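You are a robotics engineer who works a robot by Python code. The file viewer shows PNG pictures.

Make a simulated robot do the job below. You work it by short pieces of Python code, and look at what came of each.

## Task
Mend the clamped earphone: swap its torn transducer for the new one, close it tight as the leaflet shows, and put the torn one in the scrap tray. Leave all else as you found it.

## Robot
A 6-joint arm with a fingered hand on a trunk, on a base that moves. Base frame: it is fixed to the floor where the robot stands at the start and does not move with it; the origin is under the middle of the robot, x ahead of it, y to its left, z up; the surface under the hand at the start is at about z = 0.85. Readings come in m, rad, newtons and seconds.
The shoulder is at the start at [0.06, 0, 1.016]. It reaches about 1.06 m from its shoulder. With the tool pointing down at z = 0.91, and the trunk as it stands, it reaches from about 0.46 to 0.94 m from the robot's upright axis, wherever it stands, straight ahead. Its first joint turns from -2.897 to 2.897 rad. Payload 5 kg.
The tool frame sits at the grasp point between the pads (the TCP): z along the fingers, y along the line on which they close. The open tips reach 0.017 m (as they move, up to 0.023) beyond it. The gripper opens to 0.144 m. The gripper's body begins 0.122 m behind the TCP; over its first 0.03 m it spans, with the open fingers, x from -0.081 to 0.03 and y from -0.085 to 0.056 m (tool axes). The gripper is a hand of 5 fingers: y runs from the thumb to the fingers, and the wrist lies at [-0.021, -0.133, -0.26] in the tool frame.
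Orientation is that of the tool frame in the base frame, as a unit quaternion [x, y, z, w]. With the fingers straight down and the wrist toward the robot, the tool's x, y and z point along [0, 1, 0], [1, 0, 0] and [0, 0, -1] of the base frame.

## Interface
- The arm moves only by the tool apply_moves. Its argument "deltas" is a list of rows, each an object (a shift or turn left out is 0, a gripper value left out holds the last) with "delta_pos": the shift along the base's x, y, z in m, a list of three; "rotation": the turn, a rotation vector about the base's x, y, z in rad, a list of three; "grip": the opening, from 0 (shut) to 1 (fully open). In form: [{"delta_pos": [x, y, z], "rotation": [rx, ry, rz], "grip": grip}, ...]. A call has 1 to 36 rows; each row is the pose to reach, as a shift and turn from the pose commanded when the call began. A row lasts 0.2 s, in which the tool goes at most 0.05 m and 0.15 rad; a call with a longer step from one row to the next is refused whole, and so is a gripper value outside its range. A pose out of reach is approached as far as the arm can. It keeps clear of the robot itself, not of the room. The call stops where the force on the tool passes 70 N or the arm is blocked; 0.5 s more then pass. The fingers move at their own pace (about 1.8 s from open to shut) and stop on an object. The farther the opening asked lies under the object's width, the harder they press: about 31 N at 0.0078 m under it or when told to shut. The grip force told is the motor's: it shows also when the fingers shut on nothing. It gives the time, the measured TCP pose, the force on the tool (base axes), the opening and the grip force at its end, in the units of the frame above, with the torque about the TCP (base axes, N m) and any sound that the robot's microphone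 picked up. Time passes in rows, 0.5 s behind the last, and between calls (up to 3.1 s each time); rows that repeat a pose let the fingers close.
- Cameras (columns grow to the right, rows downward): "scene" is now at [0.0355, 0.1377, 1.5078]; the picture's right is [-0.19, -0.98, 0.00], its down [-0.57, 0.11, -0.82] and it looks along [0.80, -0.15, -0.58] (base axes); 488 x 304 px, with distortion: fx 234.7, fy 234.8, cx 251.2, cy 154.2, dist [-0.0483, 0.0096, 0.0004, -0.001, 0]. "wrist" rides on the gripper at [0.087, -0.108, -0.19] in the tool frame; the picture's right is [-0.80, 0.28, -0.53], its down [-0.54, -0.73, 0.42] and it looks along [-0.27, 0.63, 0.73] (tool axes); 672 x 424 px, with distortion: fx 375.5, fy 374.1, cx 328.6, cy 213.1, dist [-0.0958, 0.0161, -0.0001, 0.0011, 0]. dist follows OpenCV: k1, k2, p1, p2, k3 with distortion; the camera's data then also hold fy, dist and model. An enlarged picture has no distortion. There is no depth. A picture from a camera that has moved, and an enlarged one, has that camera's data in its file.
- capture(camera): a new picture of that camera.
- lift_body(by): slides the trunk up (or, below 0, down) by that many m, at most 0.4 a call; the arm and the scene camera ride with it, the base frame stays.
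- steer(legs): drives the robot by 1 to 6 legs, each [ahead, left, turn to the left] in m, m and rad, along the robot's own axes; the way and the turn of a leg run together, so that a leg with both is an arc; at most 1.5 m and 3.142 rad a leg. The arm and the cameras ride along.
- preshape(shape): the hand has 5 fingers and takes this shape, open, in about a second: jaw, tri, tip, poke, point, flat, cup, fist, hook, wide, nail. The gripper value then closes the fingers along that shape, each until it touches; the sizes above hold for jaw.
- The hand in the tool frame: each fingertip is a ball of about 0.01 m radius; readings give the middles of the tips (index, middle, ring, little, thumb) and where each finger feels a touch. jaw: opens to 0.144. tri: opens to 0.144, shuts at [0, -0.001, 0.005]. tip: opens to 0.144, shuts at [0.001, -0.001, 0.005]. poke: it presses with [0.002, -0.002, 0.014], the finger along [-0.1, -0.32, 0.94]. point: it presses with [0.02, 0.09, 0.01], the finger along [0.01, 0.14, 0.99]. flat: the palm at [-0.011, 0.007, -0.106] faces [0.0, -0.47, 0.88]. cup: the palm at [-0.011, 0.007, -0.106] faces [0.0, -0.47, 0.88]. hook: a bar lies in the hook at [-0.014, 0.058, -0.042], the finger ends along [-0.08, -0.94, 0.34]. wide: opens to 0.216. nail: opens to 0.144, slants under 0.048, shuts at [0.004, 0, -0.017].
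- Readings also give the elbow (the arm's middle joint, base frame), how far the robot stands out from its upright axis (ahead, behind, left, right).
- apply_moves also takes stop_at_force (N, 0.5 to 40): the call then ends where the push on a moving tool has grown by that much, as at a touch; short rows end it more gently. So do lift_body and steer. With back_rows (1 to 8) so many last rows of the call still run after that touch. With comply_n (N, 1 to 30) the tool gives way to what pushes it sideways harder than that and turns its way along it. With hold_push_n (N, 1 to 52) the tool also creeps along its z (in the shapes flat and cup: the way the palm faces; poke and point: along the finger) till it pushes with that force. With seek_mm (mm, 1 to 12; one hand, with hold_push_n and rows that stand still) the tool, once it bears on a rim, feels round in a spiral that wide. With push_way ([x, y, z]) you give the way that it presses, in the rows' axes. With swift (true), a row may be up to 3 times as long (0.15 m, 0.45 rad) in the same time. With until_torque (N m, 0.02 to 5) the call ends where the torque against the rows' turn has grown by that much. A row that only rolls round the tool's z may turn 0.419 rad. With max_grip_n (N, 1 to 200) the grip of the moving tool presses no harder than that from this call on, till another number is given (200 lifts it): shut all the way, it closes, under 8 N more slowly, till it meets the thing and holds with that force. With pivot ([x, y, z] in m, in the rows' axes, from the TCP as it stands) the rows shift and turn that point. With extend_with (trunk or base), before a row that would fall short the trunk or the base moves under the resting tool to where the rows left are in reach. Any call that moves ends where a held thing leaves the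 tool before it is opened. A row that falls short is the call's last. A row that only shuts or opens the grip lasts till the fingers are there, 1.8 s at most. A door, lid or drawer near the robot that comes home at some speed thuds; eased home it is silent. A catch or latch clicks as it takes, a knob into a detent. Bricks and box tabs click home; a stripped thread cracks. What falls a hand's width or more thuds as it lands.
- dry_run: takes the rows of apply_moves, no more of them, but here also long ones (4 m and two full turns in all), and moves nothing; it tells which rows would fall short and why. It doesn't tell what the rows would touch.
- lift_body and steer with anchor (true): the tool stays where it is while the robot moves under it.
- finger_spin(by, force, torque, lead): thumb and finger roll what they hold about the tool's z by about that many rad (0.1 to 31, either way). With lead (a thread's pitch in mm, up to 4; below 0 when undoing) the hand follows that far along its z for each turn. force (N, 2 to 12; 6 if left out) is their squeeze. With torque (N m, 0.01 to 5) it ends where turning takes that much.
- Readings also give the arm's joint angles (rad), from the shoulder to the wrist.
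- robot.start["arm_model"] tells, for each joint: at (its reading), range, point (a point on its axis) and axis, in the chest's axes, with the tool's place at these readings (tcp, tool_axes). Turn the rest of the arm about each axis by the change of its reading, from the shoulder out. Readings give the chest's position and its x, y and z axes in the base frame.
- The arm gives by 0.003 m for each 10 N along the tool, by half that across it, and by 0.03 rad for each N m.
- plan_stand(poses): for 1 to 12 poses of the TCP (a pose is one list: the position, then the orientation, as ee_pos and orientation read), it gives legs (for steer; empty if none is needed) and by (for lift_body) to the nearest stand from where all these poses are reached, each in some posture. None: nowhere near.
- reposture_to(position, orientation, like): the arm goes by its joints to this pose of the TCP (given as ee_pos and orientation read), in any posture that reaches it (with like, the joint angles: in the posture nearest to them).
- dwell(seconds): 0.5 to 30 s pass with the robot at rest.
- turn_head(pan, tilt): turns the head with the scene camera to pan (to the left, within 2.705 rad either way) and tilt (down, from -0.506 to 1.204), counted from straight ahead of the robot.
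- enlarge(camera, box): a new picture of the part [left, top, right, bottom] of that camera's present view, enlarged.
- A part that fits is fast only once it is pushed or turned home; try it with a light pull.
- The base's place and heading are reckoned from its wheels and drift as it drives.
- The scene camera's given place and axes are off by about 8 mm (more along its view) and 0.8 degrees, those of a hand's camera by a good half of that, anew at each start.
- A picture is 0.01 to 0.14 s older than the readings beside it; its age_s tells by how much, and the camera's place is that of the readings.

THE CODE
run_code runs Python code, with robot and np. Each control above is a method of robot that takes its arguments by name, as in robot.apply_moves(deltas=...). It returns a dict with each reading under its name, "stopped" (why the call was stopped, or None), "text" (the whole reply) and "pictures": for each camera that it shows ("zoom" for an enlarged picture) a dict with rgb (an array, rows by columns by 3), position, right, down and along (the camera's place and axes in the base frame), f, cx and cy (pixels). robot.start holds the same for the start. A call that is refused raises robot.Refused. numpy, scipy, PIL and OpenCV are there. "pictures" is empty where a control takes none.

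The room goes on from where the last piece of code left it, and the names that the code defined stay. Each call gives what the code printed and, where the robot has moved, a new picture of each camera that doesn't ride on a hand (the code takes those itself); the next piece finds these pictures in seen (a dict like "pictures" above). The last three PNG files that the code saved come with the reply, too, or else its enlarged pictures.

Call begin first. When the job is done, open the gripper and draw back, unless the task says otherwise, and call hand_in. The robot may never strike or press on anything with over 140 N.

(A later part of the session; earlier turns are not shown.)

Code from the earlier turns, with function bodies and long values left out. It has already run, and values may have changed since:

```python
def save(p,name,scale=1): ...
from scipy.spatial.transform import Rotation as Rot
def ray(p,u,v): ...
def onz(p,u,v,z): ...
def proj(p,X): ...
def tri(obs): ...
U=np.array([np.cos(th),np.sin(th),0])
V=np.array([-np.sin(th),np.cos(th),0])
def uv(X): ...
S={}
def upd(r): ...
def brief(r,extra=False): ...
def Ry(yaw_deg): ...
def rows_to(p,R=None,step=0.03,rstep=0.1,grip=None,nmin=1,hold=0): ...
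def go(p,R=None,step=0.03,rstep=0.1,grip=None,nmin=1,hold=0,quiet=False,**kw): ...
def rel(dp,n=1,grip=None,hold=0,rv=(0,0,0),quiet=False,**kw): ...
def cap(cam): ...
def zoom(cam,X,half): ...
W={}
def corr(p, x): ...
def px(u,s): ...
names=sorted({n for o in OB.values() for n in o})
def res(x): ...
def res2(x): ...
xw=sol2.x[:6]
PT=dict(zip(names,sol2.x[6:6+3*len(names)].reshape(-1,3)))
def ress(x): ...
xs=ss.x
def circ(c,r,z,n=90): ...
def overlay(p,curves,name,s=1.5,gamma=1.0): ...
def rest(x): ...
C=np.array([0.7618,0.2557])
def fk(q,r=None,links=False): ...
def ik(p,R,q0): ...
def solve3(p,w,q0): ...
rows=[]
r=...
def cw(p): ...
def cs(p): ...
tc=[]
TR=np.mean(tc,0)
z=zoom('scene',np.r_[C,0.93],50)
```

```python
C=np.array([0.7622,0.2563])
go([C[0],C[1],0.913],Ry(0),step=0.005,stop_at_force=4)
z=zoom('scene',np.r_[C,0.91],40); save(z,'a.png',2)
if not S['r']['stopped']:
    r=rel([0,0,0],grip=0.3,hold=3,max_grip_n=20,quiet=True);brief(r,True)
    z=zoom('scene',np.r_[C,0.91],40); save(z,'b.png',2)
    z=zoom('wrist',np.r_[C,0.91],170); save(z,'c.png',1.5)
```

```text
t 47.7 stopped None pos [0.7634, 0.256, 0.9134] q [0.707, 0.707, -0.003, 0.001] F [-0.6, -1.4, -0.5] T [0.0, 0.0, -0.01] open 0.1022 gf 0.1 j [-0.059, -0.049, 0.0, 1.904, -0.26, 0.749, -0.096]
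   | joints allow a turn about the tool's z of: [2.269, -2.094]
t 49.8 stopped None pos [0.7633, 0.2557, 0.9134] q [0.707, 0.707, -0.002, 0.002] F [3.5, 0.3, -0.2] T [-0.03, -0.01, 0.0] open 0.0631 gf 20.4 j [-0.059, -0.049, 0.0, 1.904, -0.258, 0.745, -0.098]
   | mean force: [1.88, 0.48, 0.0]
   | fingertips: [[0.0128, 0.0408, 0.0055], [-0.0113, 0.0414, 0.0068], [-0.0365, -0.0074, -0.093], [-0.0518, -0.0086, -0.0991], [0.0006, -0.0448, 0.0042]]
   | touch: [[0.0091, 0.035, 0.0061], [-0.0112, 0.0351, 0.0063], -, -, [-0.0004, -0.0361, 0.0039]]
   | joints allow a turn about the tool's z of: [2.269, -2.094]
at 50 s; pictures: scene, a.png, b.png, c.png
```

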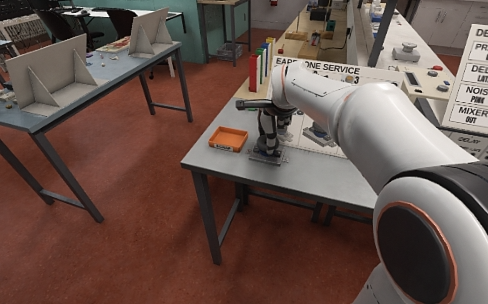

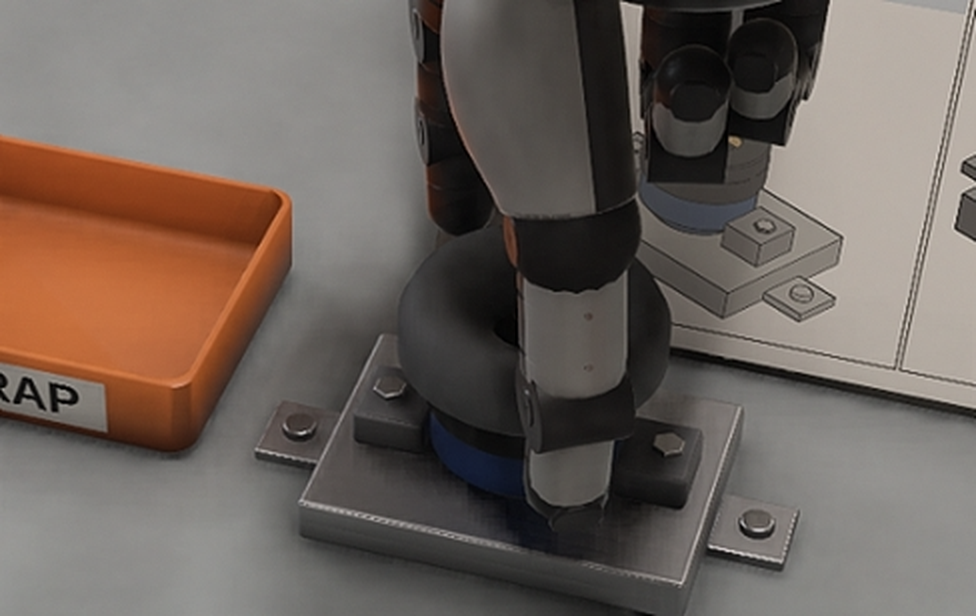

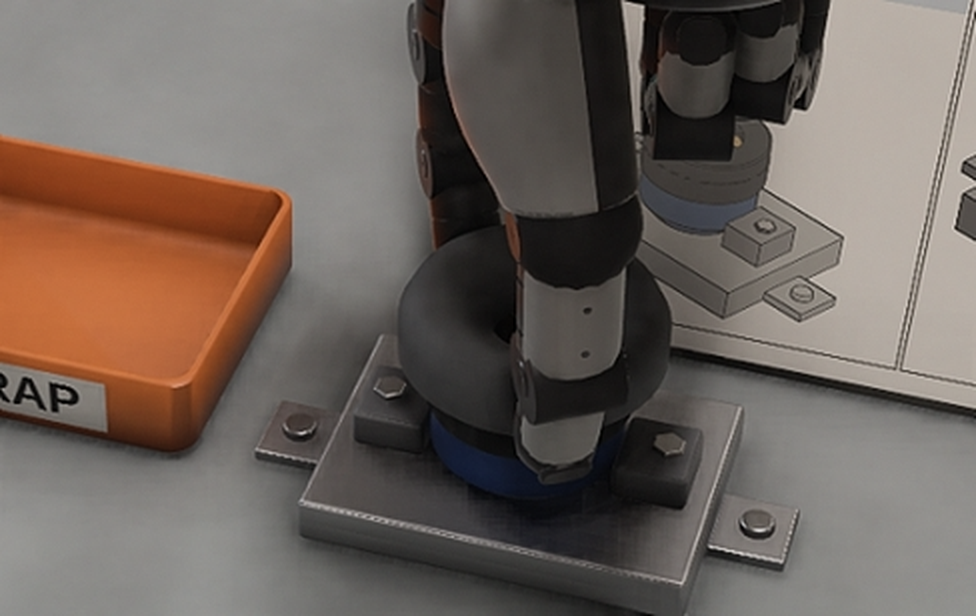

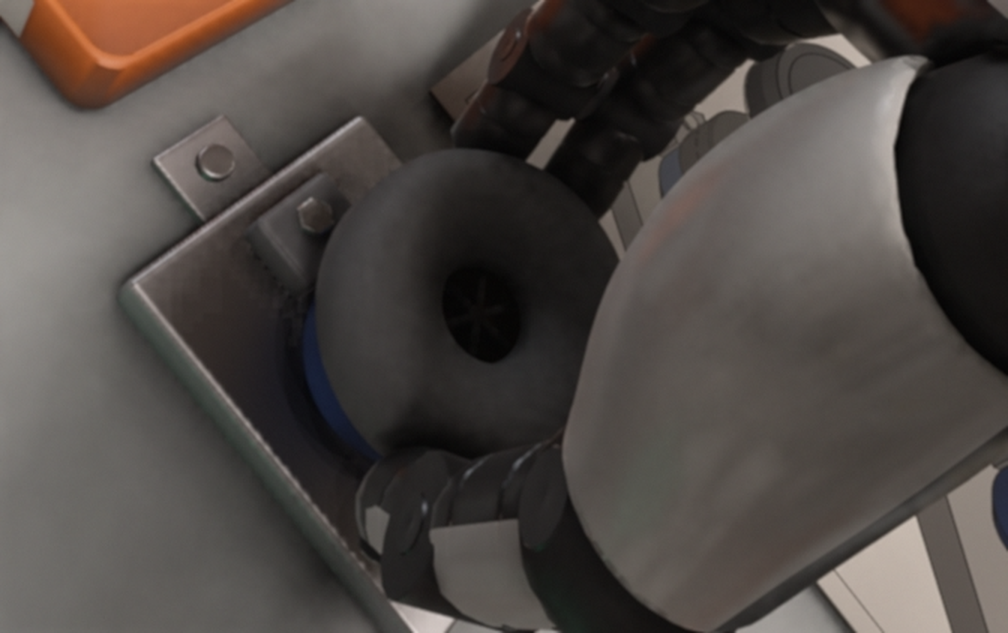

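```python
Zc_grip=S['p'][2]
for i in range(6):
    r=rel([0,0,0.002],n=2,hold=2,quiet=True); print(r['ee_pos'],r['wrist_force'],r['opening'],r['grasp_force'],r['stopped'],[l for l in r['text'].split('\n') if l.startswith(('mean','touch','sound','heard'))])
    if r['stopped'] or r['wrist_force'][2]<-25: break
print(r['text'])
z=zoom('scene',np.r_[C,0.91],40); save(z,'b.png',2)
```

```text
[0.7633, 0.2556, 0.9137] [3.4, 1.2, -3.6] 0.0623 19.6 None ['mean force: [3.16, 1.17, -3.9]', 'touch: [[0.0104, 0.0358, 0.006], [-0.0112, 0.0354, 0.0059], -, -, [0.0004, -0.0365, 0.004]]']
[0.7646, 0.2547, 0.9144] [4.1, 1.6, -7.6] 0.0624 19.9 None ['mean force: [4.29, 1.77, -7.47]', 'touch: [[0.0103, 0.0348, 0.0062], [-0.0105, 0.0349, 0.0058], -, -, [-0.0007, -0.0355, 0.0045]]']
[0.7631, 0.2542, 0.9203] [0.4, 0.2, 0.1] 0.0617 20.3 None ['mean force: [-0.33, -0.25, -0.63]', 'touch: [[0.0092, 0.0345, 0.0057], [-0.0115, 0.0332, 0.0061], -, -, [0.001, -0.0374, 0.0043]]', 'heard: pop']
[0.7619, 0.2547, 0.9212] [0.2, -0.1, -0.2] 0.0617 20.3 None ['mean force: [-0.25, 0.34, -0.24]', 'touch: [[0.0093, 0.0347, 0.0061], [-0.0105, 0.0336, 0.0054], -, -, [0.0002, -0.0374, 0.0043]]']
[0.762, 0.2549, 0.9224] [-0.2, 0.1, 0.4] 0.0617 20.4 None ['mean force: [-0.45, 0.13, -0.09]', 'touch: [[0.0088, 0.0338, 0.0054], [-0.011, 0.0343, 0.0056], -, -, [0.0008, -0.0367, 0.0039]]']
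[0.7628, 0.2563, 0.9248] [-1.2, 0.7, -1.1] 0.0617 19.8 None ['mean force: [-0.14, 0.13, -0.33]', 'touch: [[0.0087, 0.0338, 0.0057], [-0.0113, 0.0342, 0.0056], -, -, [0.0004, -0.0368, 0.0048]]']
t: 55.2
ee_pos: [0.7628, 0.2563, 0.9248]
orientation: [0.707, 0.707, -0.003, 0.001]
wrist_force: [-1.2, 0.7, -1.1]
mean force: [-0.14, 0.13, -0.33]
torque: [0.0, -0.01, 0.01]
opening: 0.0617
grasp_force: 19.8
shape: tri
fingertips: [[0.0128, 0.0408, 0.0055], [-0.012, 0.0402, 0.0058], [-0.0356, -0.0061, -0.0926], [-0.0517, -0.0083, -0.1001], [0.0006, -0.0448, 0.0042]]
touch: [[0.0087, 0.0338, 0.0057], [-0.0113, 0.0342, 0.0056], -, -, [0.0004, -0.0368, 0.0048]]
joint angles: [-0.059, -0.054, 0.0, 1.88, -0.269, 0.784, -0.108]
elbow: [0.2246, 0.2133, 1.2515]
joints allow a turn about the tool's z of: [2.269, -1.92]
trunk travel left (down, up): [-0.305, 0.285]
robot x, y, heading: [0.1425, 0.2047, 0.004]
stands out: [0.711, 0.319, 0.319, 0.319]
chest position: [0.1442, 0.2102, 0.8963]
chest axes: [[1.0, 0.0018, -0.0007], [-0.0018, 1.0, -0.0005], [0.0007, 0.0005, 1.0]]
head pan, tilt: [-0.099, 0.723]
at 55 s; pictures: scene, b.png
```

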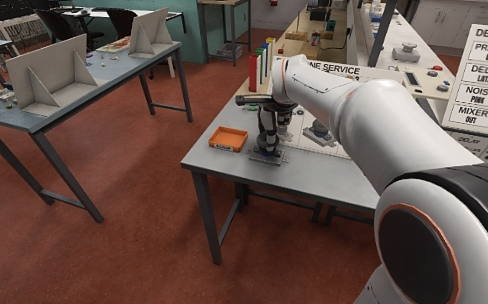

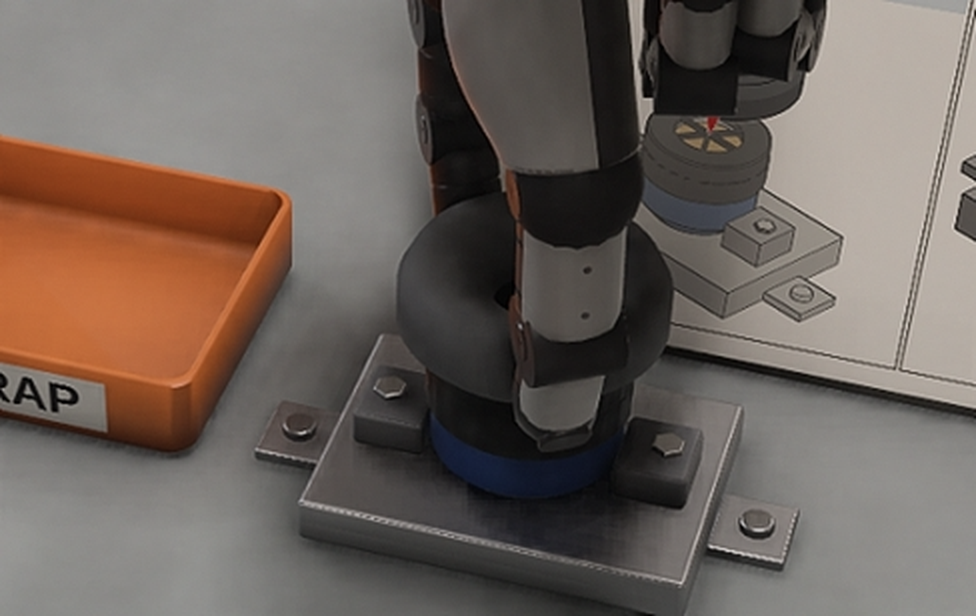

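```python
def xy(u,v): return (u*U+v*V)[:2]
go([C[0],C[1],0.97],Ry(0),step=0.012)
z=zoom('scene',np.r_[C,0.92],45); save(z,'a.png',2)
PCU=xy(0.565,0.25);print(PCU)
go([PCU[0],PCU[1],0.97],Ry(0),step=0.025)
go([PCU[0],PCU[1],0.885],Ry(0),step=0.015)
r=rel([0,0,-0.028],n=20,stop_at_force=2.5);brief(r,True)
z=zoom('scene',np.r_[PCU,0.87],45); save(z,'b.png',2)
z=zoom('wrist',np.r_[PCU,0.87],170); save(z,'c.png',1.5)
```

```text
t 56.5 stopped None pos [0.7622, 0.2555, 0.9709] q [0.706, 0.708, 0.001, 0.0] F [-0.7, -0.3, 0.0] T [-0.02, 0.05, -0.01] open 0.0617 gf 20.2 j [-0.054, -0.072, 0.0, 1.789, -0.283, 0.906, -0.162]
   | touch: [[0.0085, 0.0338, 0.0057], [-0.011, 0.0339, 0.0058], -, -, [0.001, -0.0375, 0.0036]]
   | joints allow a turn about the tool's z of: [2.094, -1.92]
[ 0.6178 -0.0003]
t 59.9 stopped None pos [0.6167, 0.0003, 0.9694] q [0.706, 0.708, 0.001, -0.001] F [-1.5, 0.8, -1.2] T [0.01, -0.01, 0.01] open 0.0613 gf 20.2 j [0.689, -0.25, 0.0, 1.962, 0.183, 1.127, -1.182]
   | touch: [[0.0088, 0.0337, 0.0058], [-0.011, 0.034, 0.0058], -, -, [0.0009, -0.0371, 0.0048]]
   | joints allow a turn about the tool's z of: [2.793, -1.396]
t 61.7 stopped None pos [0.6187, -0.0015, 0.8861] q [0.706, 0.708, 0.002, 0.0] F [0.0, -0.1, 0.2] T [-0.05, -0.01, -0.02] open 0.0619 gf 19.4 j [0.691, -0.209, 0.0, 2.133, 0.34, 0.909, -1.258]
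   | touch: [[0.0092, 0.0344, 0.0062], [-0.0112, 0.0338, 0.0056], -, -, [-0.0006, -0.0372, 0.0036]]
   | joints allow a turn about the tool's z of: [0.349, -1.571]
t 65.2 stopped stopped in row 15: the force on the tool changed by as much as was asked; the commanded pose now lies on the row's line, as far along as the tool got pos [0.6187, 0.0, 0.8679] q [0.706, 0.708, 0.002, 0.0] F [-0.6, -0.6, 0.7] T [0.0, -0.03, -0.02] open 0.0619 gf 19.5 j [0.691, -0.19, 0.0, 2.161, 0.382, 0.864, -1.283]
   | touch: [[0.0102, 0.0335, 0.0073], [-0.0108, 0.0344, 0.0053], -, -, [0.0, -0.0375, 0.0043]]
   | joints allow a turn about the tool's z of: [0.349, -1.571]
   | stopped in row 15: the force on the tool changed by as much as was asked; the commanded pose now lies on the row's line, as far along as the tool got
t 65.2 stopped stopped in row 15: the force on the tool changed by as much as was asked; the commanded pose now lies on the row's line, as far along as the tool got pos [0.6187, 0.0, 0.8679] q [0.706, 0.708, 0.002, 0.0] F [-0.6, -0.6, 0.7] T [0.0, -0.03, -0.02] open 0.0619 gf 19.5 j [0.691, -0.19, 0.0, 2.161, 0.382, 0.864, -1.283]
   | fingertips: [[0.0134, 0.0402, 0.0062], [-0.012, 0.0402, 0.0058], [-0.0356, -0.0061, -0.0926], [-0.0517, -0.0083, -0.1001], [0.0015, -0.0453, 0.0043]]
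   | touch: [[0.0102, 0.0335, 0.0073], [-0.0108, 0.0344, 0.0053], -, -, [0.0, -0.0375, 0.0043]]
   | joints allow a turn about the tool's z of: [0.349, -1.571]
   | stopped in row 15: the force on the tool changed by as much as was asked; the commanded pose now lies on the row's line, as far along as the tool got
at 65 s; pictures: scene, a.png, b.png, c.png
```

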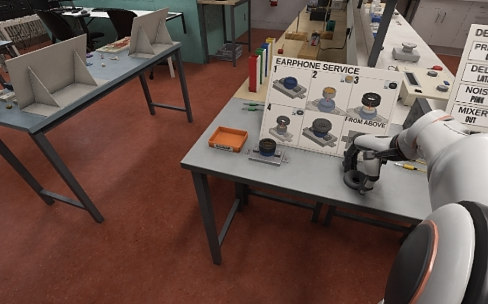

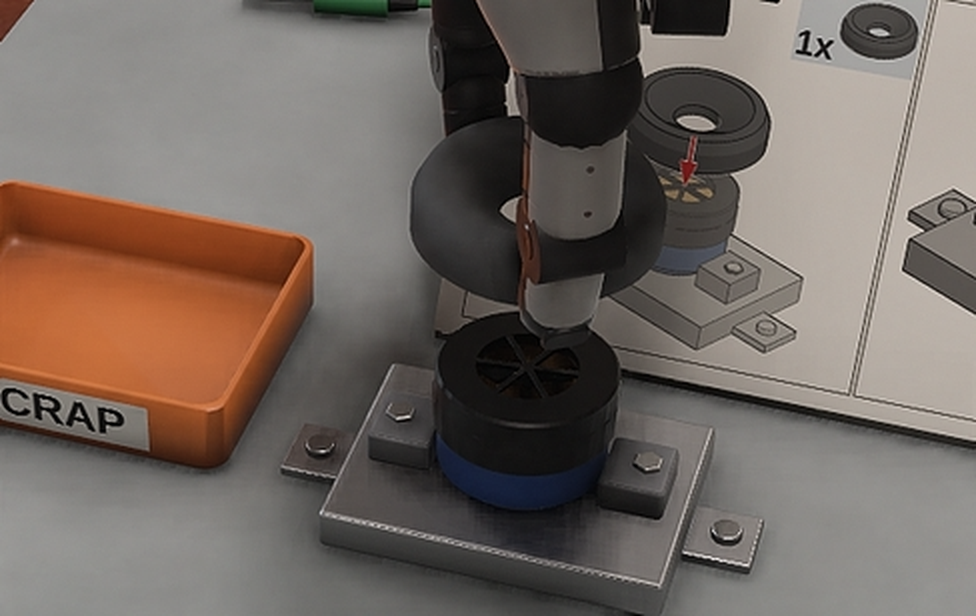

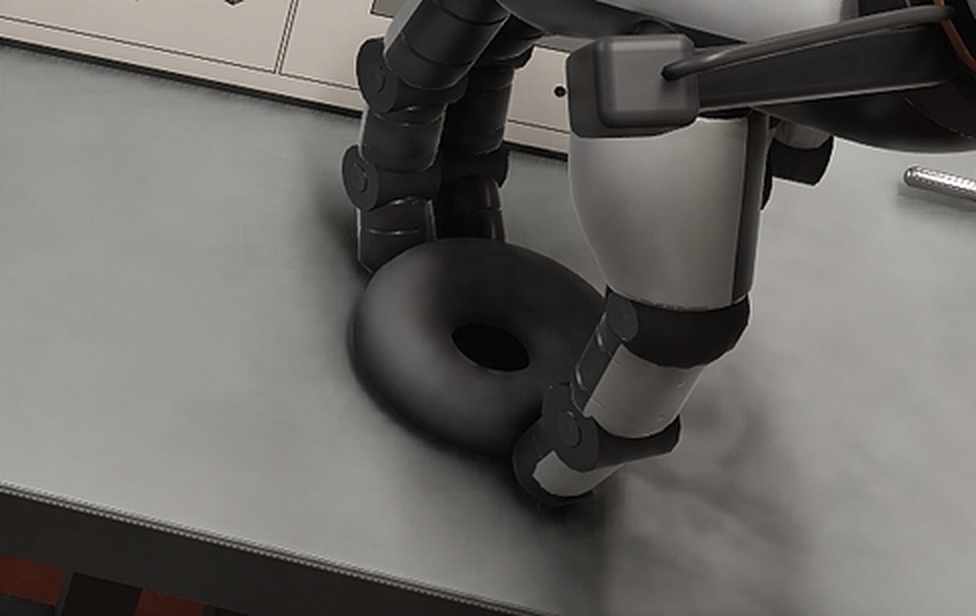

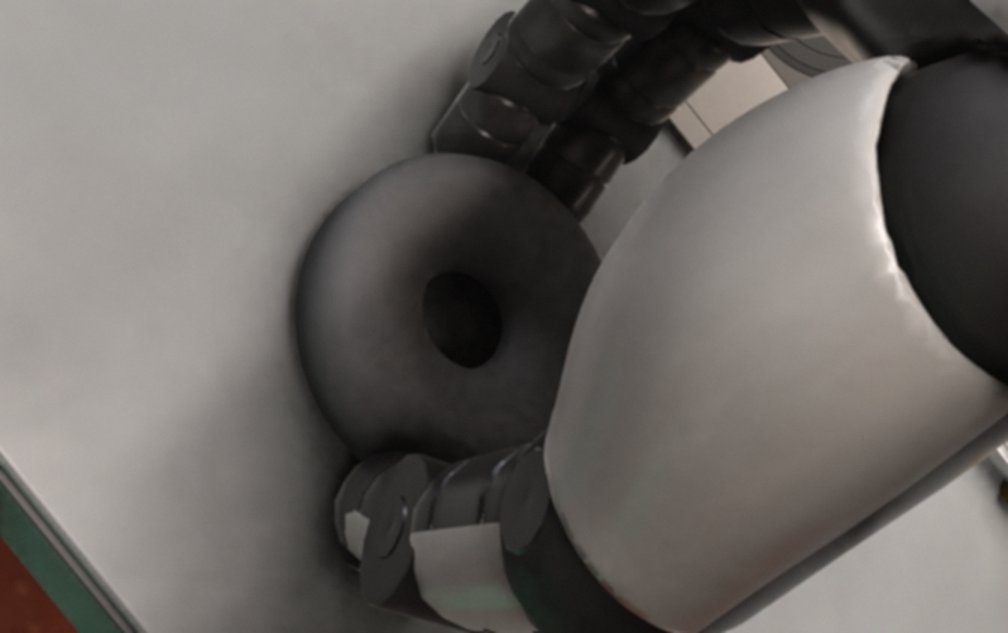

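```python
CU_pose=S['p'].copy()
r=rel([0,0,0],grip=0.65,hold=1)
r=rel([0,0,0.09],n=6)
W['cu1']=zoom('wrist',np.r_[PCU,0.865],120); save(W['cu1'],'a.png',1.5)
go([0.70,0.20,0.99],Rot.from_euler('y',-15,degrees=True)*Ry(-10),step=0.03)
W['G']=zoom('wrist',np.r_[C,0.89],90); overlay(cw(W['G']),[circ(C,0.027,0.906),np.array([PT[n] for n in names])],'b.png',gamma=0.7)
z5=zoom('scene',np.r_[C,0.89],25); overlay(cs(z5),[circ(C,0.027,0.906),np.array([PT[n] for n in names])],'c.png',2,gamma=0.7)
```

```text
t 67.1 stopped None pos [0.6182, 0.0, 0.868] q [0.706, 0.708, 0.002, 0.0] F [-0.2, -0.2, 2.0] T [0.0, 0.08, -0.02] open 0.0769 gf 0.0 j [0.691, -0.194, 0.0, 2.164, 0.384, 0.864, -1.285]
   | mean force: [-0.04, 0.1, 1.04]
   | touch: [-, -, -, -, [0.0062, -0.0476, 0.0173]]
   | joints allow a turn about the tool's z of: [0.349, -1.571]
t 68.8 stopped None pos [0.6195, -0.0019, 0.9571] q [0.709, 0.705, 0.002, 0.004] F [-0.7, 0.4, 0.5] T [-0.02, 0.02, 0.0] open 0.0937 gf 0.2 j [0.688, -0.246, 0.0, 1.99, 0.204, 1.084, -1.18]
   | joints allow a turn about the tool's z of: [2.967, -1.396]
t 71.5 stopped None pos [0.6982, 0.2004, 0.9901] q [0.758, 0.64, 0.098, 0.08] F [-0.6, 0.3, 0.1] T [0.02, 0.0, 0.0] open 0.0937 gf 0.0 j [0.03, -0.433, 0.0, 2.161, -0.305, 0.606, 0.096]
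   | joints allow a turn about the tool's z of: [0.0, 0.0]
at 72 s; pictures: scene, a.png, b.png, c.png
```

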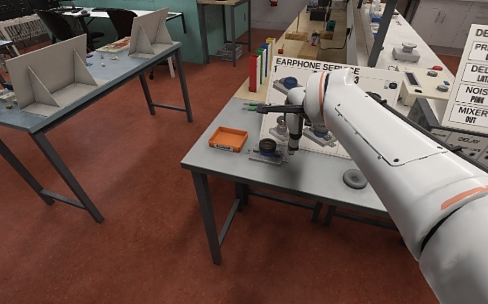

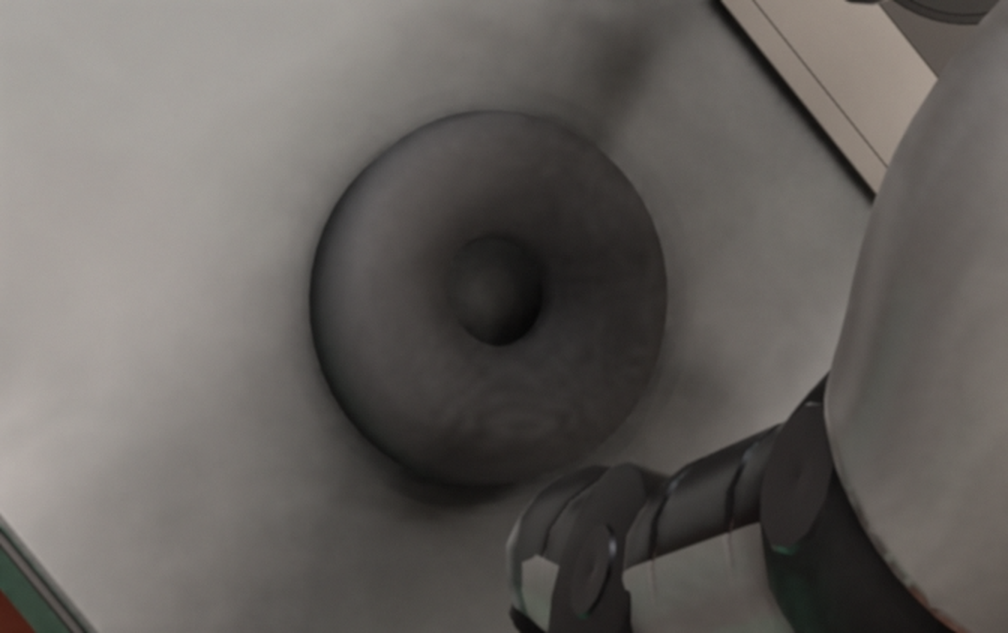

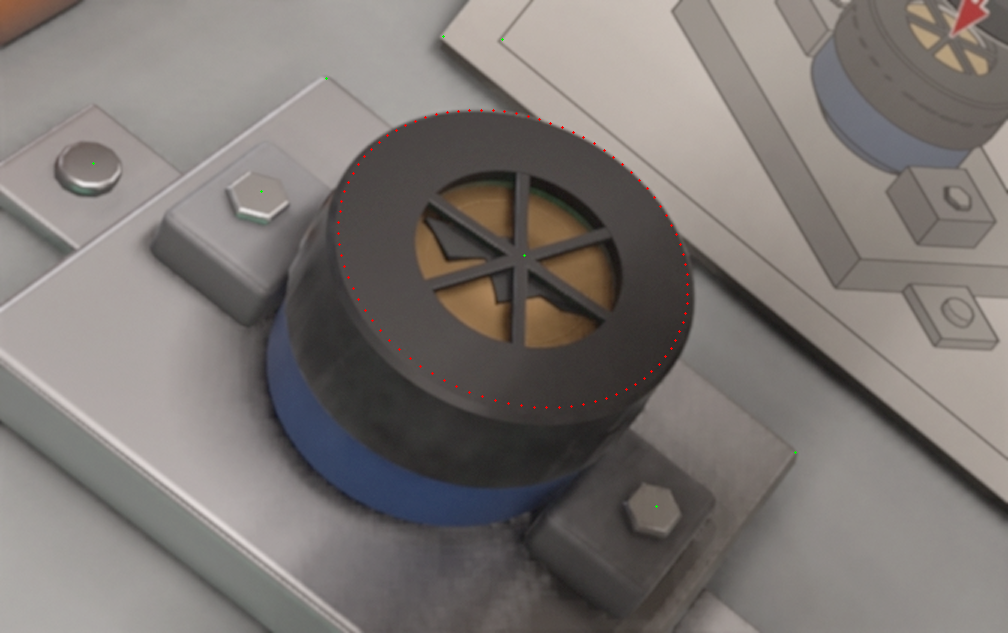

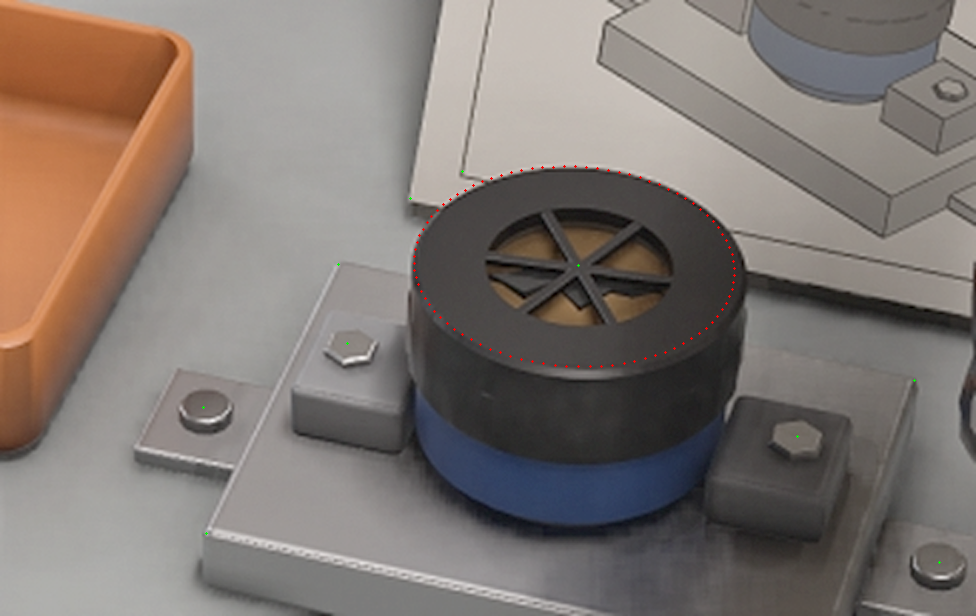

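```python
g=cw(W['G']); hub=onz(g,*px((521,260),1.5),0.9058); print(hub)
for u in [(523,173),(608,235),(610,318),(517,345),(430,288),(432,199)]:
    X=onz(g,*px(u,1.5),0.9058)-hub; print(round(np.degrees(np.arctan2(X[1],X[0]))%360,1),round(np.degrees(np.arctan2(X[1],X[0]))%60,1),np.linalg.norm(X).round(4))
overlay(cs(z5),[circ(C,0.028,0.9058),circ(C,0.028,0.882),circ(C,0.027,0.8634)],'a.png',2,gamma=0.7)
C=np.array([0.7620,0.2560])
go([C[0]-0.01,C[1],0.97],Ry(-10),grip=0.55,quiet=True)
go([C[0],C[1],0.95],Ry(-75),rstep=0.1)
rows=rows_to([C[0],C[1],0.901],Ry(-75),nmin=2)+[{'delta_pos':(np.r_[C,0.901]-S['p']).tolist(),'rotation':[0,0,np.radians(a)]} for a in range(5,125,5)]
print(robot.dry_run(deltas=rows)['text'])
z=zoom('wrist',np.r_[C,0.9],140); overlay(cw(z),[circ(C,0.028,0.9058),np.array([PT[n] for n in names])],'b.png',gamma=0.7)
```

```text
[0.7609 0.2559 0.9058]
13.2 13.2 0.0167
313.2 13.2 0.016
254.6 14.6 0.016
192.1 12.1 0.0154
134.3 14.3 0.0156
72.9 12.9 0.016
t 76.7 stopped None pos [0.7616, 0.2526, 0.95] q [0.991, 0.131, -0.001, -0.003] F [-0.1, 0.5, -0.1] T [0.02, -0.03, 0.05] open 0.0783 gf 0.1 j [-0.319, 0.227, 0.0, 1.489, -1.203, 1.799, 1.141]
   | joints allow a turn about the tool's z of: [0.873, -3.316]
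every row is in reach
fingertips at the last pose, as now bent (base frame): [[0.788, 0.301, 0.895], [0.805, 0.284, 0.896], [0.78, 0.226, 0.979], [0.791, 0.214, 0.989], [0.726, 0.222, 0.897]]
at 77 s; pictures: scene, a.png, b.png
```

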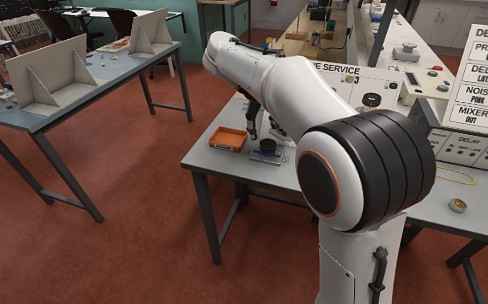

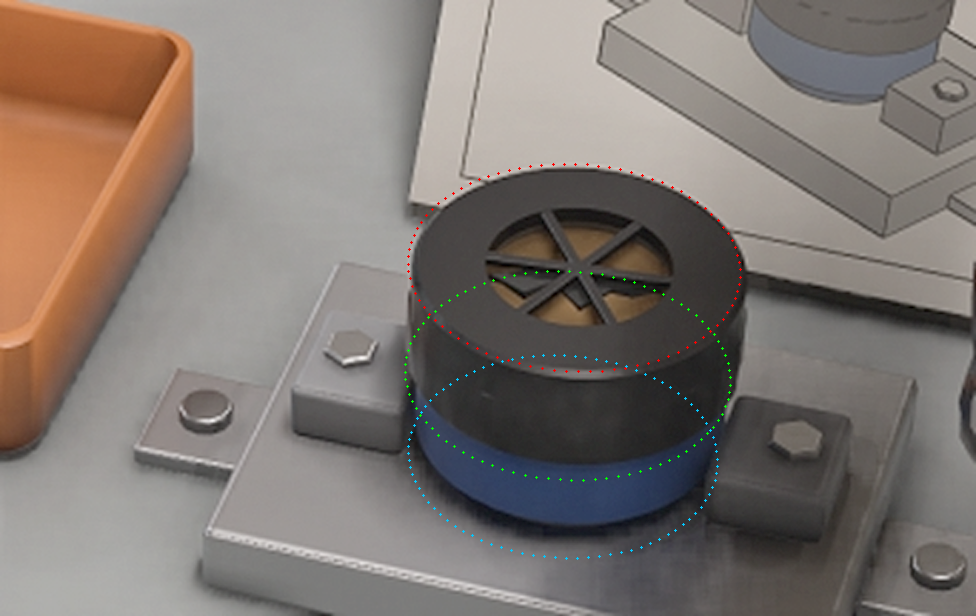

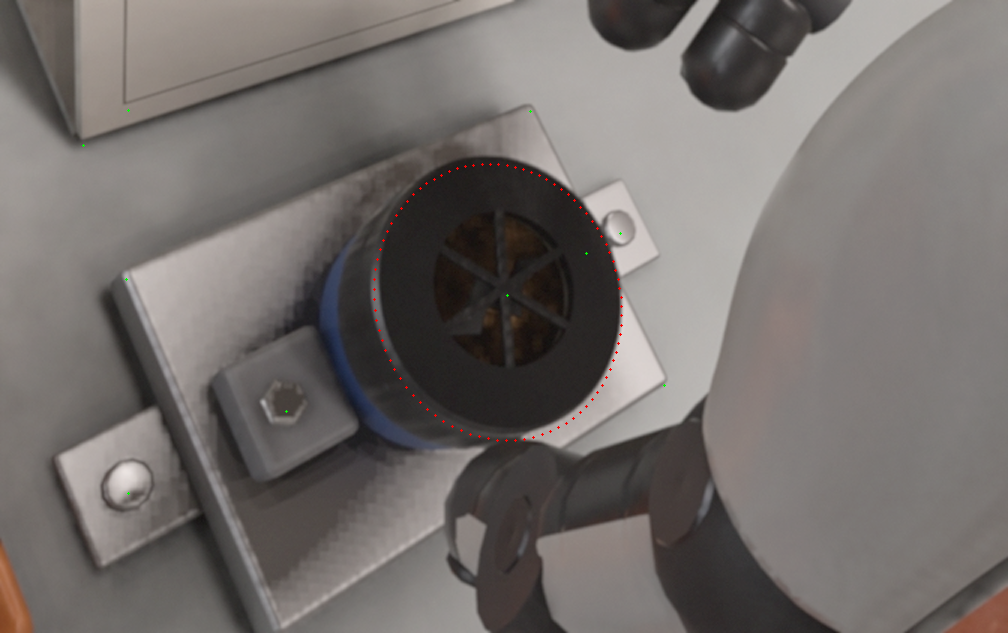

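```python
def line(r,key):
    return [l for l in r['text'].split('\n') if l.startswith(key)]
def settle(p,R,tol=0.0006,n=3,verbose=True,**kw):
    for i in range(n):
        upd(robot.dwell(seconds=0.5))
        e=np.array(p)-S['p']; a=(R*S['R'].inv()).magnitude()
        if np.linalg.norm(e)<tol and a<0.006: break
        go(p,R,nmin=2,hold=1,quiet=True,**kw)
    if verbose: print('settled',S['p'],'err',(S['p']-np.array(p))*1000,'rot',(S['R']*R.inv()).as_rotvec())
def yaw_now():
    y=S['R'].apply([0,1,0]); return np.degrees(np.arctan2(y[1],y[0]))
def show(r,tag=''):
    print(tag,'p',r['ee_pos'],'yaw %.1f'%yaw_now(),'F',r['wrist_force'],'T',r['torque'],'op',r['opening'],'gf',r['grasp_force'],r['stopped'] or '',*line(r,('mean force','touch','heard')))
settle(np.r_[C,0.93],Ry(-75))
r=go([C[0],C[1],0.9015],Ry(-75),step=0.004,stop_at_force=4,quiet=True);show(r)
settle(np.r_[C,0.9015],Ry(-75))
r=rel([0,0,0],grip=0.15,hold=3,max_grip_n=30,quiet=True);brief(r,True)
z=zoom('scene',np.r_[C,0.9],35); save(z,'a.png',2)
z=zoom('wrist',np.r_[C,0.9],160); save(z,'b.png',1.5)
```

```text
settled [0.7627 0.2574 0.9287] err [ 0.7  1.4 -1.3] rot [-0.0003  0.002  -0.0012]
 p [0.7613, 0.2557, 0.9011] yaw -75.1 F [0.0, 0.2, 0.2] T [0.0, 0.07, 0.0] op 0.0783 gf 0.2 
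settled [0.763  0.2552 0.9014] err [ 1.  -0.8 -0.1] rot [ 0.0065 -0.0032  0.0011]
t 87.9 stopped None pos [0.7628, 0.2552, 0.9011] q [0.991, 0.131, 0.002, -0.002] F [-0.7, -0.3, -0.2] T [-0.01, -0.01, 0.01] open 0.0464 gf 30.4 j [-0.321, 0.241, 0.0, 1.59, -1.157, 1.669, 1.276]
   | mean force: [-0.21, -0.75, 0.14]
   | fingertips: [[0.0132, 0.0337, 0.0064], [-0.0117, 0.0333, 0.0054], [-0.0354, -0.0091, -0.0892], [-0.0521, -0.0088, -0.0986], [0.0003, -0.0357, 0.0045]]
   | touch: [[0.0105, 0.0268, 0.0061], [-0.0093, 0.0266, 0.0057], -, -, [0.0011, -0.0283, 0.0042]]
   | joints allow a turn about the tool's z of: [1.047, -3.316]
at 88 s; pictures: scene, a.png, b.png
```

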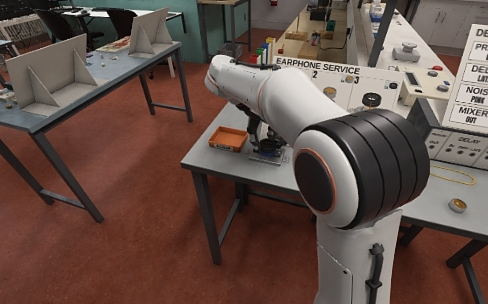

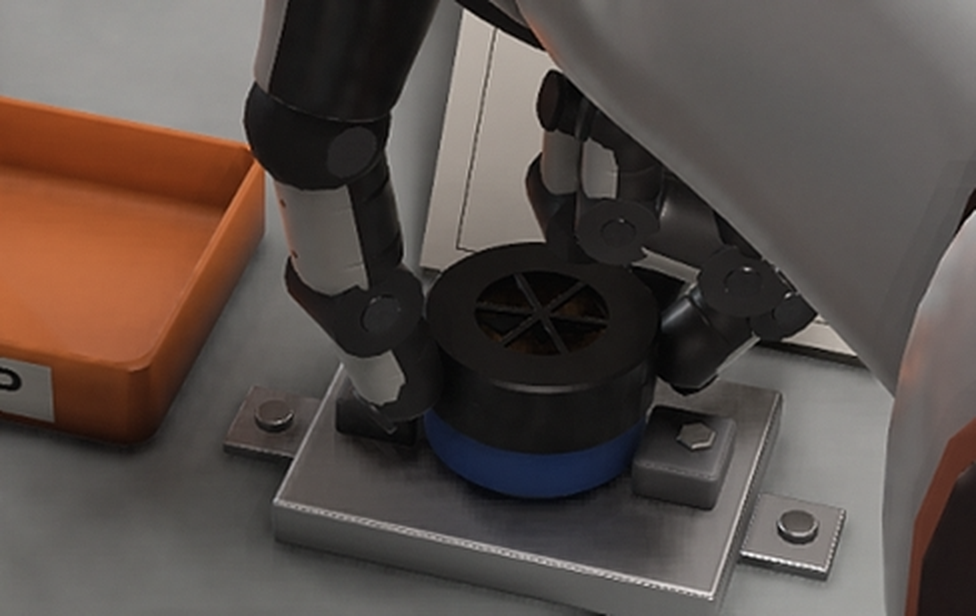

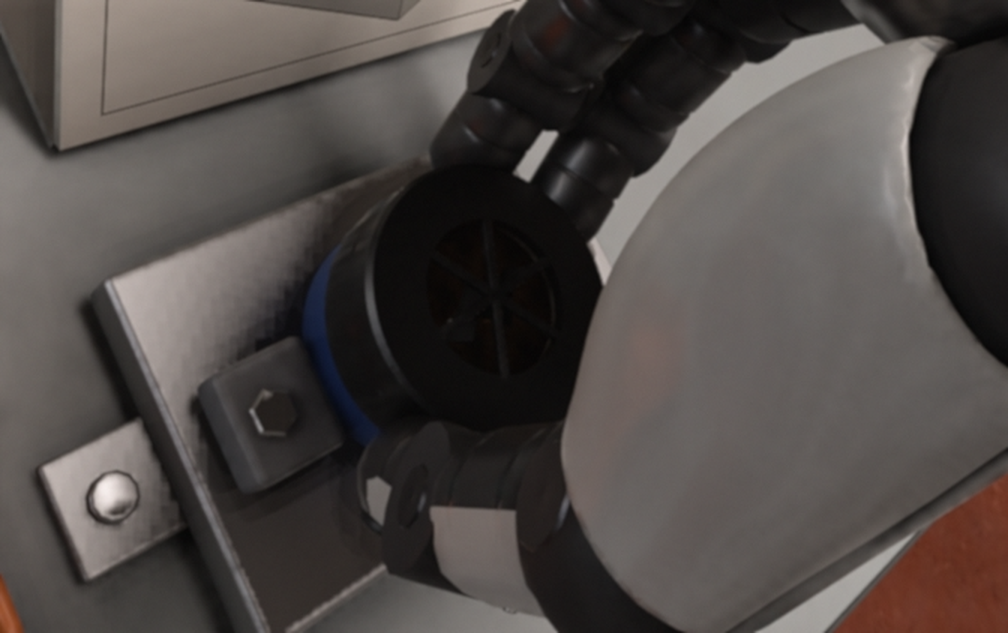

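```python
for i in range(8):
    r=rel([0,0,0],n=2,hold=1,rv=[0,0,np.radians(2.5)],quiet=True,until_torque=1.0);show(r)
    if abs(r['torque'][2])>1.0 or r['stopped']: break
z=zoom('scene',np.r_[C,0.9],35); save(z,'a.png',2)
```

```text
p [0.7625, 0.2548, 0.9011] yaw -72.3 F [-3.8, 0.4, 0.8] T [0.03, 0.0, -0.15] op 0.0464 gf 30.0  touch: [[0.0115, 0.0265, 0.0055], [-0.0093, 0.026, 0.0056], -, -, [0.0011, -0.0293, 0.0035]]
 p [0.7613, 0.2551, 0.8998] yaw -69.7 F [-0.8, -1.6, 0.2] T [-0.01, 0.0, -0.13] op 0.0464 gf 29.9  touch: [[0.0109, 0.0271, 0.0061], [-0.0098, 0.0264, 0.005], -, -, [0.0027, -0.029, 0.0039]]
 p [0.7617, 0.2551, 0.8999] yaw -67.3 F [0.6, -1.7, 0.2] T [-0.05, 0.01, -0.09] op 0.0454 gf 29.8  touch: [[0.011, 0.0268, 0.0061], [-0.0097, 0.026, 0.0045], -, -, [0.0016, -0.0289, 0.0038]]
 p [0.7618, 0.2552, 0.9] yaw -64.9 F [-0.1, -1.9, 0.6] T [0.05, 0.06, -0.05] op 0.0457 gf 30.0  touch: [[0.0111, 0.0272, 0.0064], [-0.01, 0.0259, 0.0062], -, -, [0.0016, -0.0288, 0.0037]]
 p [0.7617, 0.255, 0.9] yaw -62.3 F [0.4, -0.7, -0.3] T [0.04, 0.03, -0.06] op 0.0457 gf 30.3  touch: [[0.0116, 0.0265, 0.0064], [-0.0101, 0.0256, 0.0052], -, -, [0.0018, -0.0292, 0.0041]]
 p [0.7617, 0.2551, 0.9] yaw -59.9 F [1.2, -1.9, -0.2] T [-0.01, 0.0, -0.07] op 0.0457 gf 30.5  touch: [[0.0106, 0.0272, 0.0059], [-0.0105, 0.026, 0.0062], -, -, [0.002, -0.0291, 0.0043]]
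 p [0.762, 0.255, 0.9015] yaw -57.4 F [-0.7, -3.0, -1.2] T [0.03, 0.03, -0.07] op 0.0457 gf 30.1  touch: [[0.0106, 0.0271, 0.0062], [-0.0103, 0.0253, 0.0059], -, -, [0.002, -0.0293, 0.0044]]
 p [0.7619, 0.255, 0.9015] yaw -54.7 F [1.1, -2.8, -0.6] T [0.01, 0.01, -0.08] op 0.0457 gf 30.3  touch: [[0.0106, 0.0267, 0.0062], [-0.0099, 0.0261, 0.0063], -, -, [0.0023, -0.0295, 0.0039]]
at 94 s; pictures: scene, a.png
```

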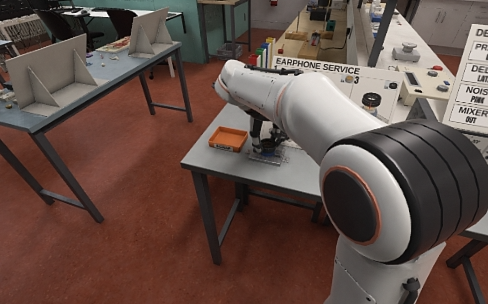

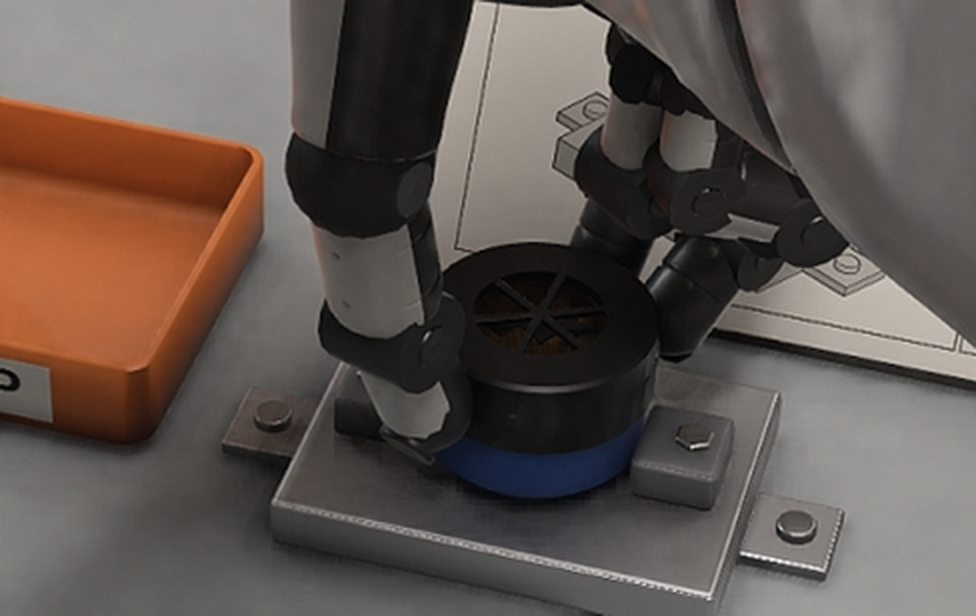

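```python
for i in range(5):
    r=rel([0,0,0.0001],n=5,hold=1,rv=[0,0,np.radians(20)],quiet=True,until_torque=0.6);show(r)
    if abs(r['torque'][2])>0.6 or r['stopped'] or np.linalg.norm(r['wrist_force'])>15: break
z=zoom('scene',np.r_[C,0.9],35); save(z,'a.png',2)
```

```text
p [0.7621, 0.255, 0.9016] yaw -34.8 F [2.6, -2.1, -1.0] T [0.01, -0.03, -0.01] op 0.0457 gf 29.9  touch: [[0.012, 0.0275, 0.0063], [-0.0106, 0.0262, 0.0062], -, -, [0.0014, -0.029, 0.0042]]
 p [0.7623, 0.2548, 0.9016] yaw -14.8 F [0.5, -2.6, 0.3] T [-0.03, -0.03, -0.01] op 0.0454 gf 30.0  touch: [[0.0106, 0.0266, 0.0067], [-0.0108, 0.0254, 0.0052], -, -, [0.0019, -0.029, 0.0047]]
 p [0.7624, 0.2547, 0.9017] yaw 5.3 F [1.1, -1.8, 0.2] T [-0.01, 0.03, -0.05] op 0.0454 gf 29.9  touch: [[0.0109, 0.027, 0.006], [-0.0104, 0.0261, 0.0052], -, -, [0.0016, -0.029, 0.0039]]
 p [0.7623, 0.2557, 0.9022] yaw 25.4 F [0.4, -2.7, -0.1] T [-0.02, 0.07, -0.06] op 0.0454 gf 29.9  touch: [[0.0103, 0.0262, 0.006], [-0.0112, 0.0262, 0.005], -, -, [0.0015, -0.0287, 0.0043]]
 p [0.7624, 0.2557, 0.9022] yaw 45.3 F [3.1, -1.1, -0.8] T [-0.02, 0.0, 0.0] op 0.0457 gf 30.1  touch: [[0.0105, 0.0259, 0.0064], [-0.0109, 0.0255, 0.0055], -, -, [0.0015, -0.0288, 0.0044]]
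at 101 s; pictures: scene, a.png
```

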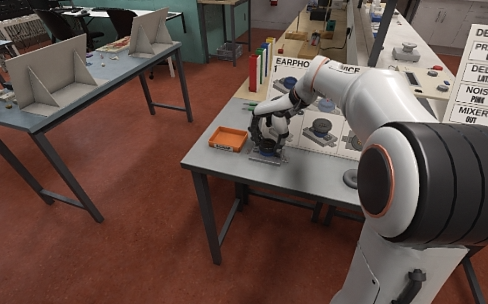

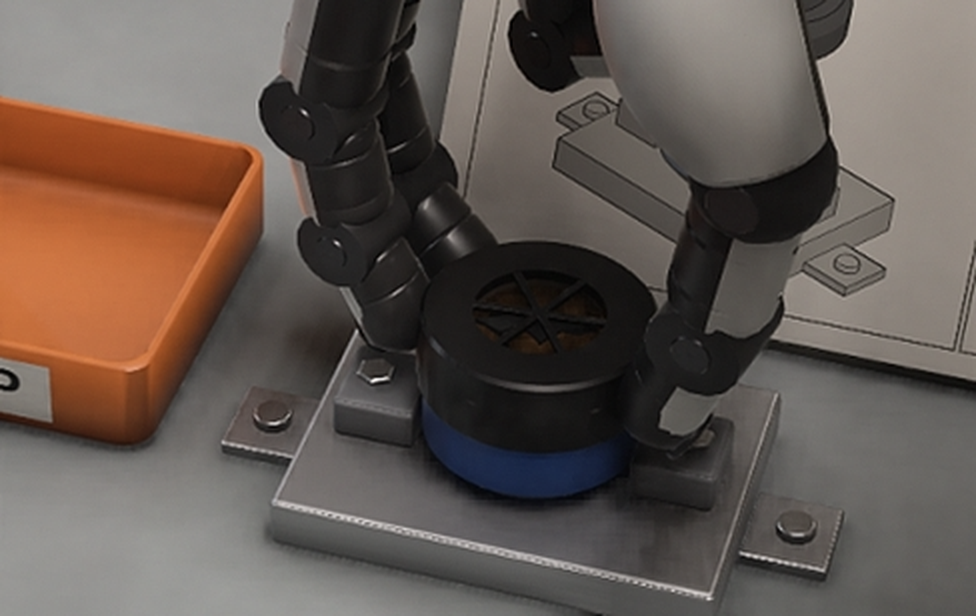

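```python
turned=120.
def pulltest(dz=0.0025):
    f0=upd(robot.dwell(seconds=0.6))['wrist_force'][2]; z0=S['p'][2]
    r=rel([0,0,dz],n=3,hold=3,quiet=True); show(r,'pull')
    f=r.get('mean force',r['wrist_force'])[2]
    return f-f0,S['p'][2]-z0
def unscrew_stroke():
    global turned
    rel([0,0,0],grip=0.52,hold=1,quiet=True)
    r=rel([0,0,0],n=18,hold=1,rv=[0,0,np.radians(-120)],quiet=True);show(r,'back')
    r=rel([0,0,0],grip=0.2,hold=2,max_grip_n=18,quiet=True);show(r,'grip')
    r=rel([0,0,0.0005],n=24,hold=1,rv=[0,0,np.radians(120)],quiet=True,until_torque=0.4);show(r,'turn')
    turned+=120
    return r
for k in range(2):
    r=unscrew_stroke()
    if r['stopped']: break
    df,dz=pulltest(); print('turned',turned,'df',df,'dz',dz)
    if df>-2.0: print('seems free'); break
    rel([0,0,-0.0025],n=2,quiet=True)
z=zoom('scene',np.r_[C,0.9],35); save(z,'a.png',2)
```

```text
back p [0.7618, 0.2563, 0.9026] yaw -75.1 F [0.8, -0.1, -0.4] T [-0.02, 0.02, -0.01] op 0.0752 gf 0.0 
grip p [0.7623, 0.2561, 0.902] yaw -74.7 F [-0.1, -2.7, -1.2] T [0.0, -0.03, -0.02] op 0.048 gf 18.0  mean force: [0.22, -1.33, 0.3] touch: [[0.0114, 0.0271, 0.0061], [-0.0098, 0.0263, 0.0064], -, -, [0.0008, -0.028, 0.0036]]
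turn p [0.7619, 0.2544, 0.903] yaw 45.3 F [1.5, -2.2, 0.5] T [-0.11, 0.03, -0.01] op 0.0474 gf 17.9  touch: [[0.0112, 0.0257, 0.0062], [-0.0102, 0.0258, 0.0051], -, -, [0.0021, -0.03, 0.0047]]
pull p [0.7616, 0.2544, 0.9033] yaw 45.3 F [4.4, -1.7, -4.6] T [-0.07, 0.06, -0.04] op 0.0474 gf 17.8  mean force: [3.91, -2.04, -4.05] touch: [[0.0107, 0.0259, 0.0065], [-0.0105, 0.0259, 0.0053], -, -, [0.0017, -0.0288, 0.0041]]
turned 240.0 df -3.9499999999999997 dz 0.00029999999999996696
back p [0.7618, 0.2564, 0.9028] yaw -74.5 F [0.0, 0.2, 0.0] T [0.0, -0.02, -0.02] op 0.0746 gf 0.0 
grip p [0.7633, 0.2557, 0.902] yaw -74.5 F [-0.2, -1.7, -0.5] T [0.01, -0.01, 0.0] op 0.0485 gf 17.7  mean force: [-0.13, -1.66, 0.06] touch: [[0.011, 0.0269, 0.0062], [-0.01, 0.027, 0.0058], -, -, [0.0021, -0.0276, 0.0046]]
turn p [0.7635, 0.2543, 0.9021] yaw 45.6 F [2.0, -3.2, -0.1] T [-0.09, 0.07, -0.03] op 0.0468 gf 18.0  touch: [[0.0109, 0.0261, 0.0059], [-0.0093, 0.0257, 0.0062], -, -, [0.0016, -0.0291, 0.0038]]
pull p [0.7632, 0.2543, 0.9023] yaw 45.5 F [2.7, -2.4, -4.6] T [-0.07, -0.01, -0.02] op 0.0467 gf 17.8  mean force: [2.51, -2.32, -3.57] touch: [[0.0102, 0.0264, 0.0071], [-0.0108, 0.0264, 0.0055], -, -, [0.0028, -0.0282, 0.004]]
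turned 360.0 df -3.67 dz 0.00019999999999997797
at 133 s; pictures: scene, a.png
```

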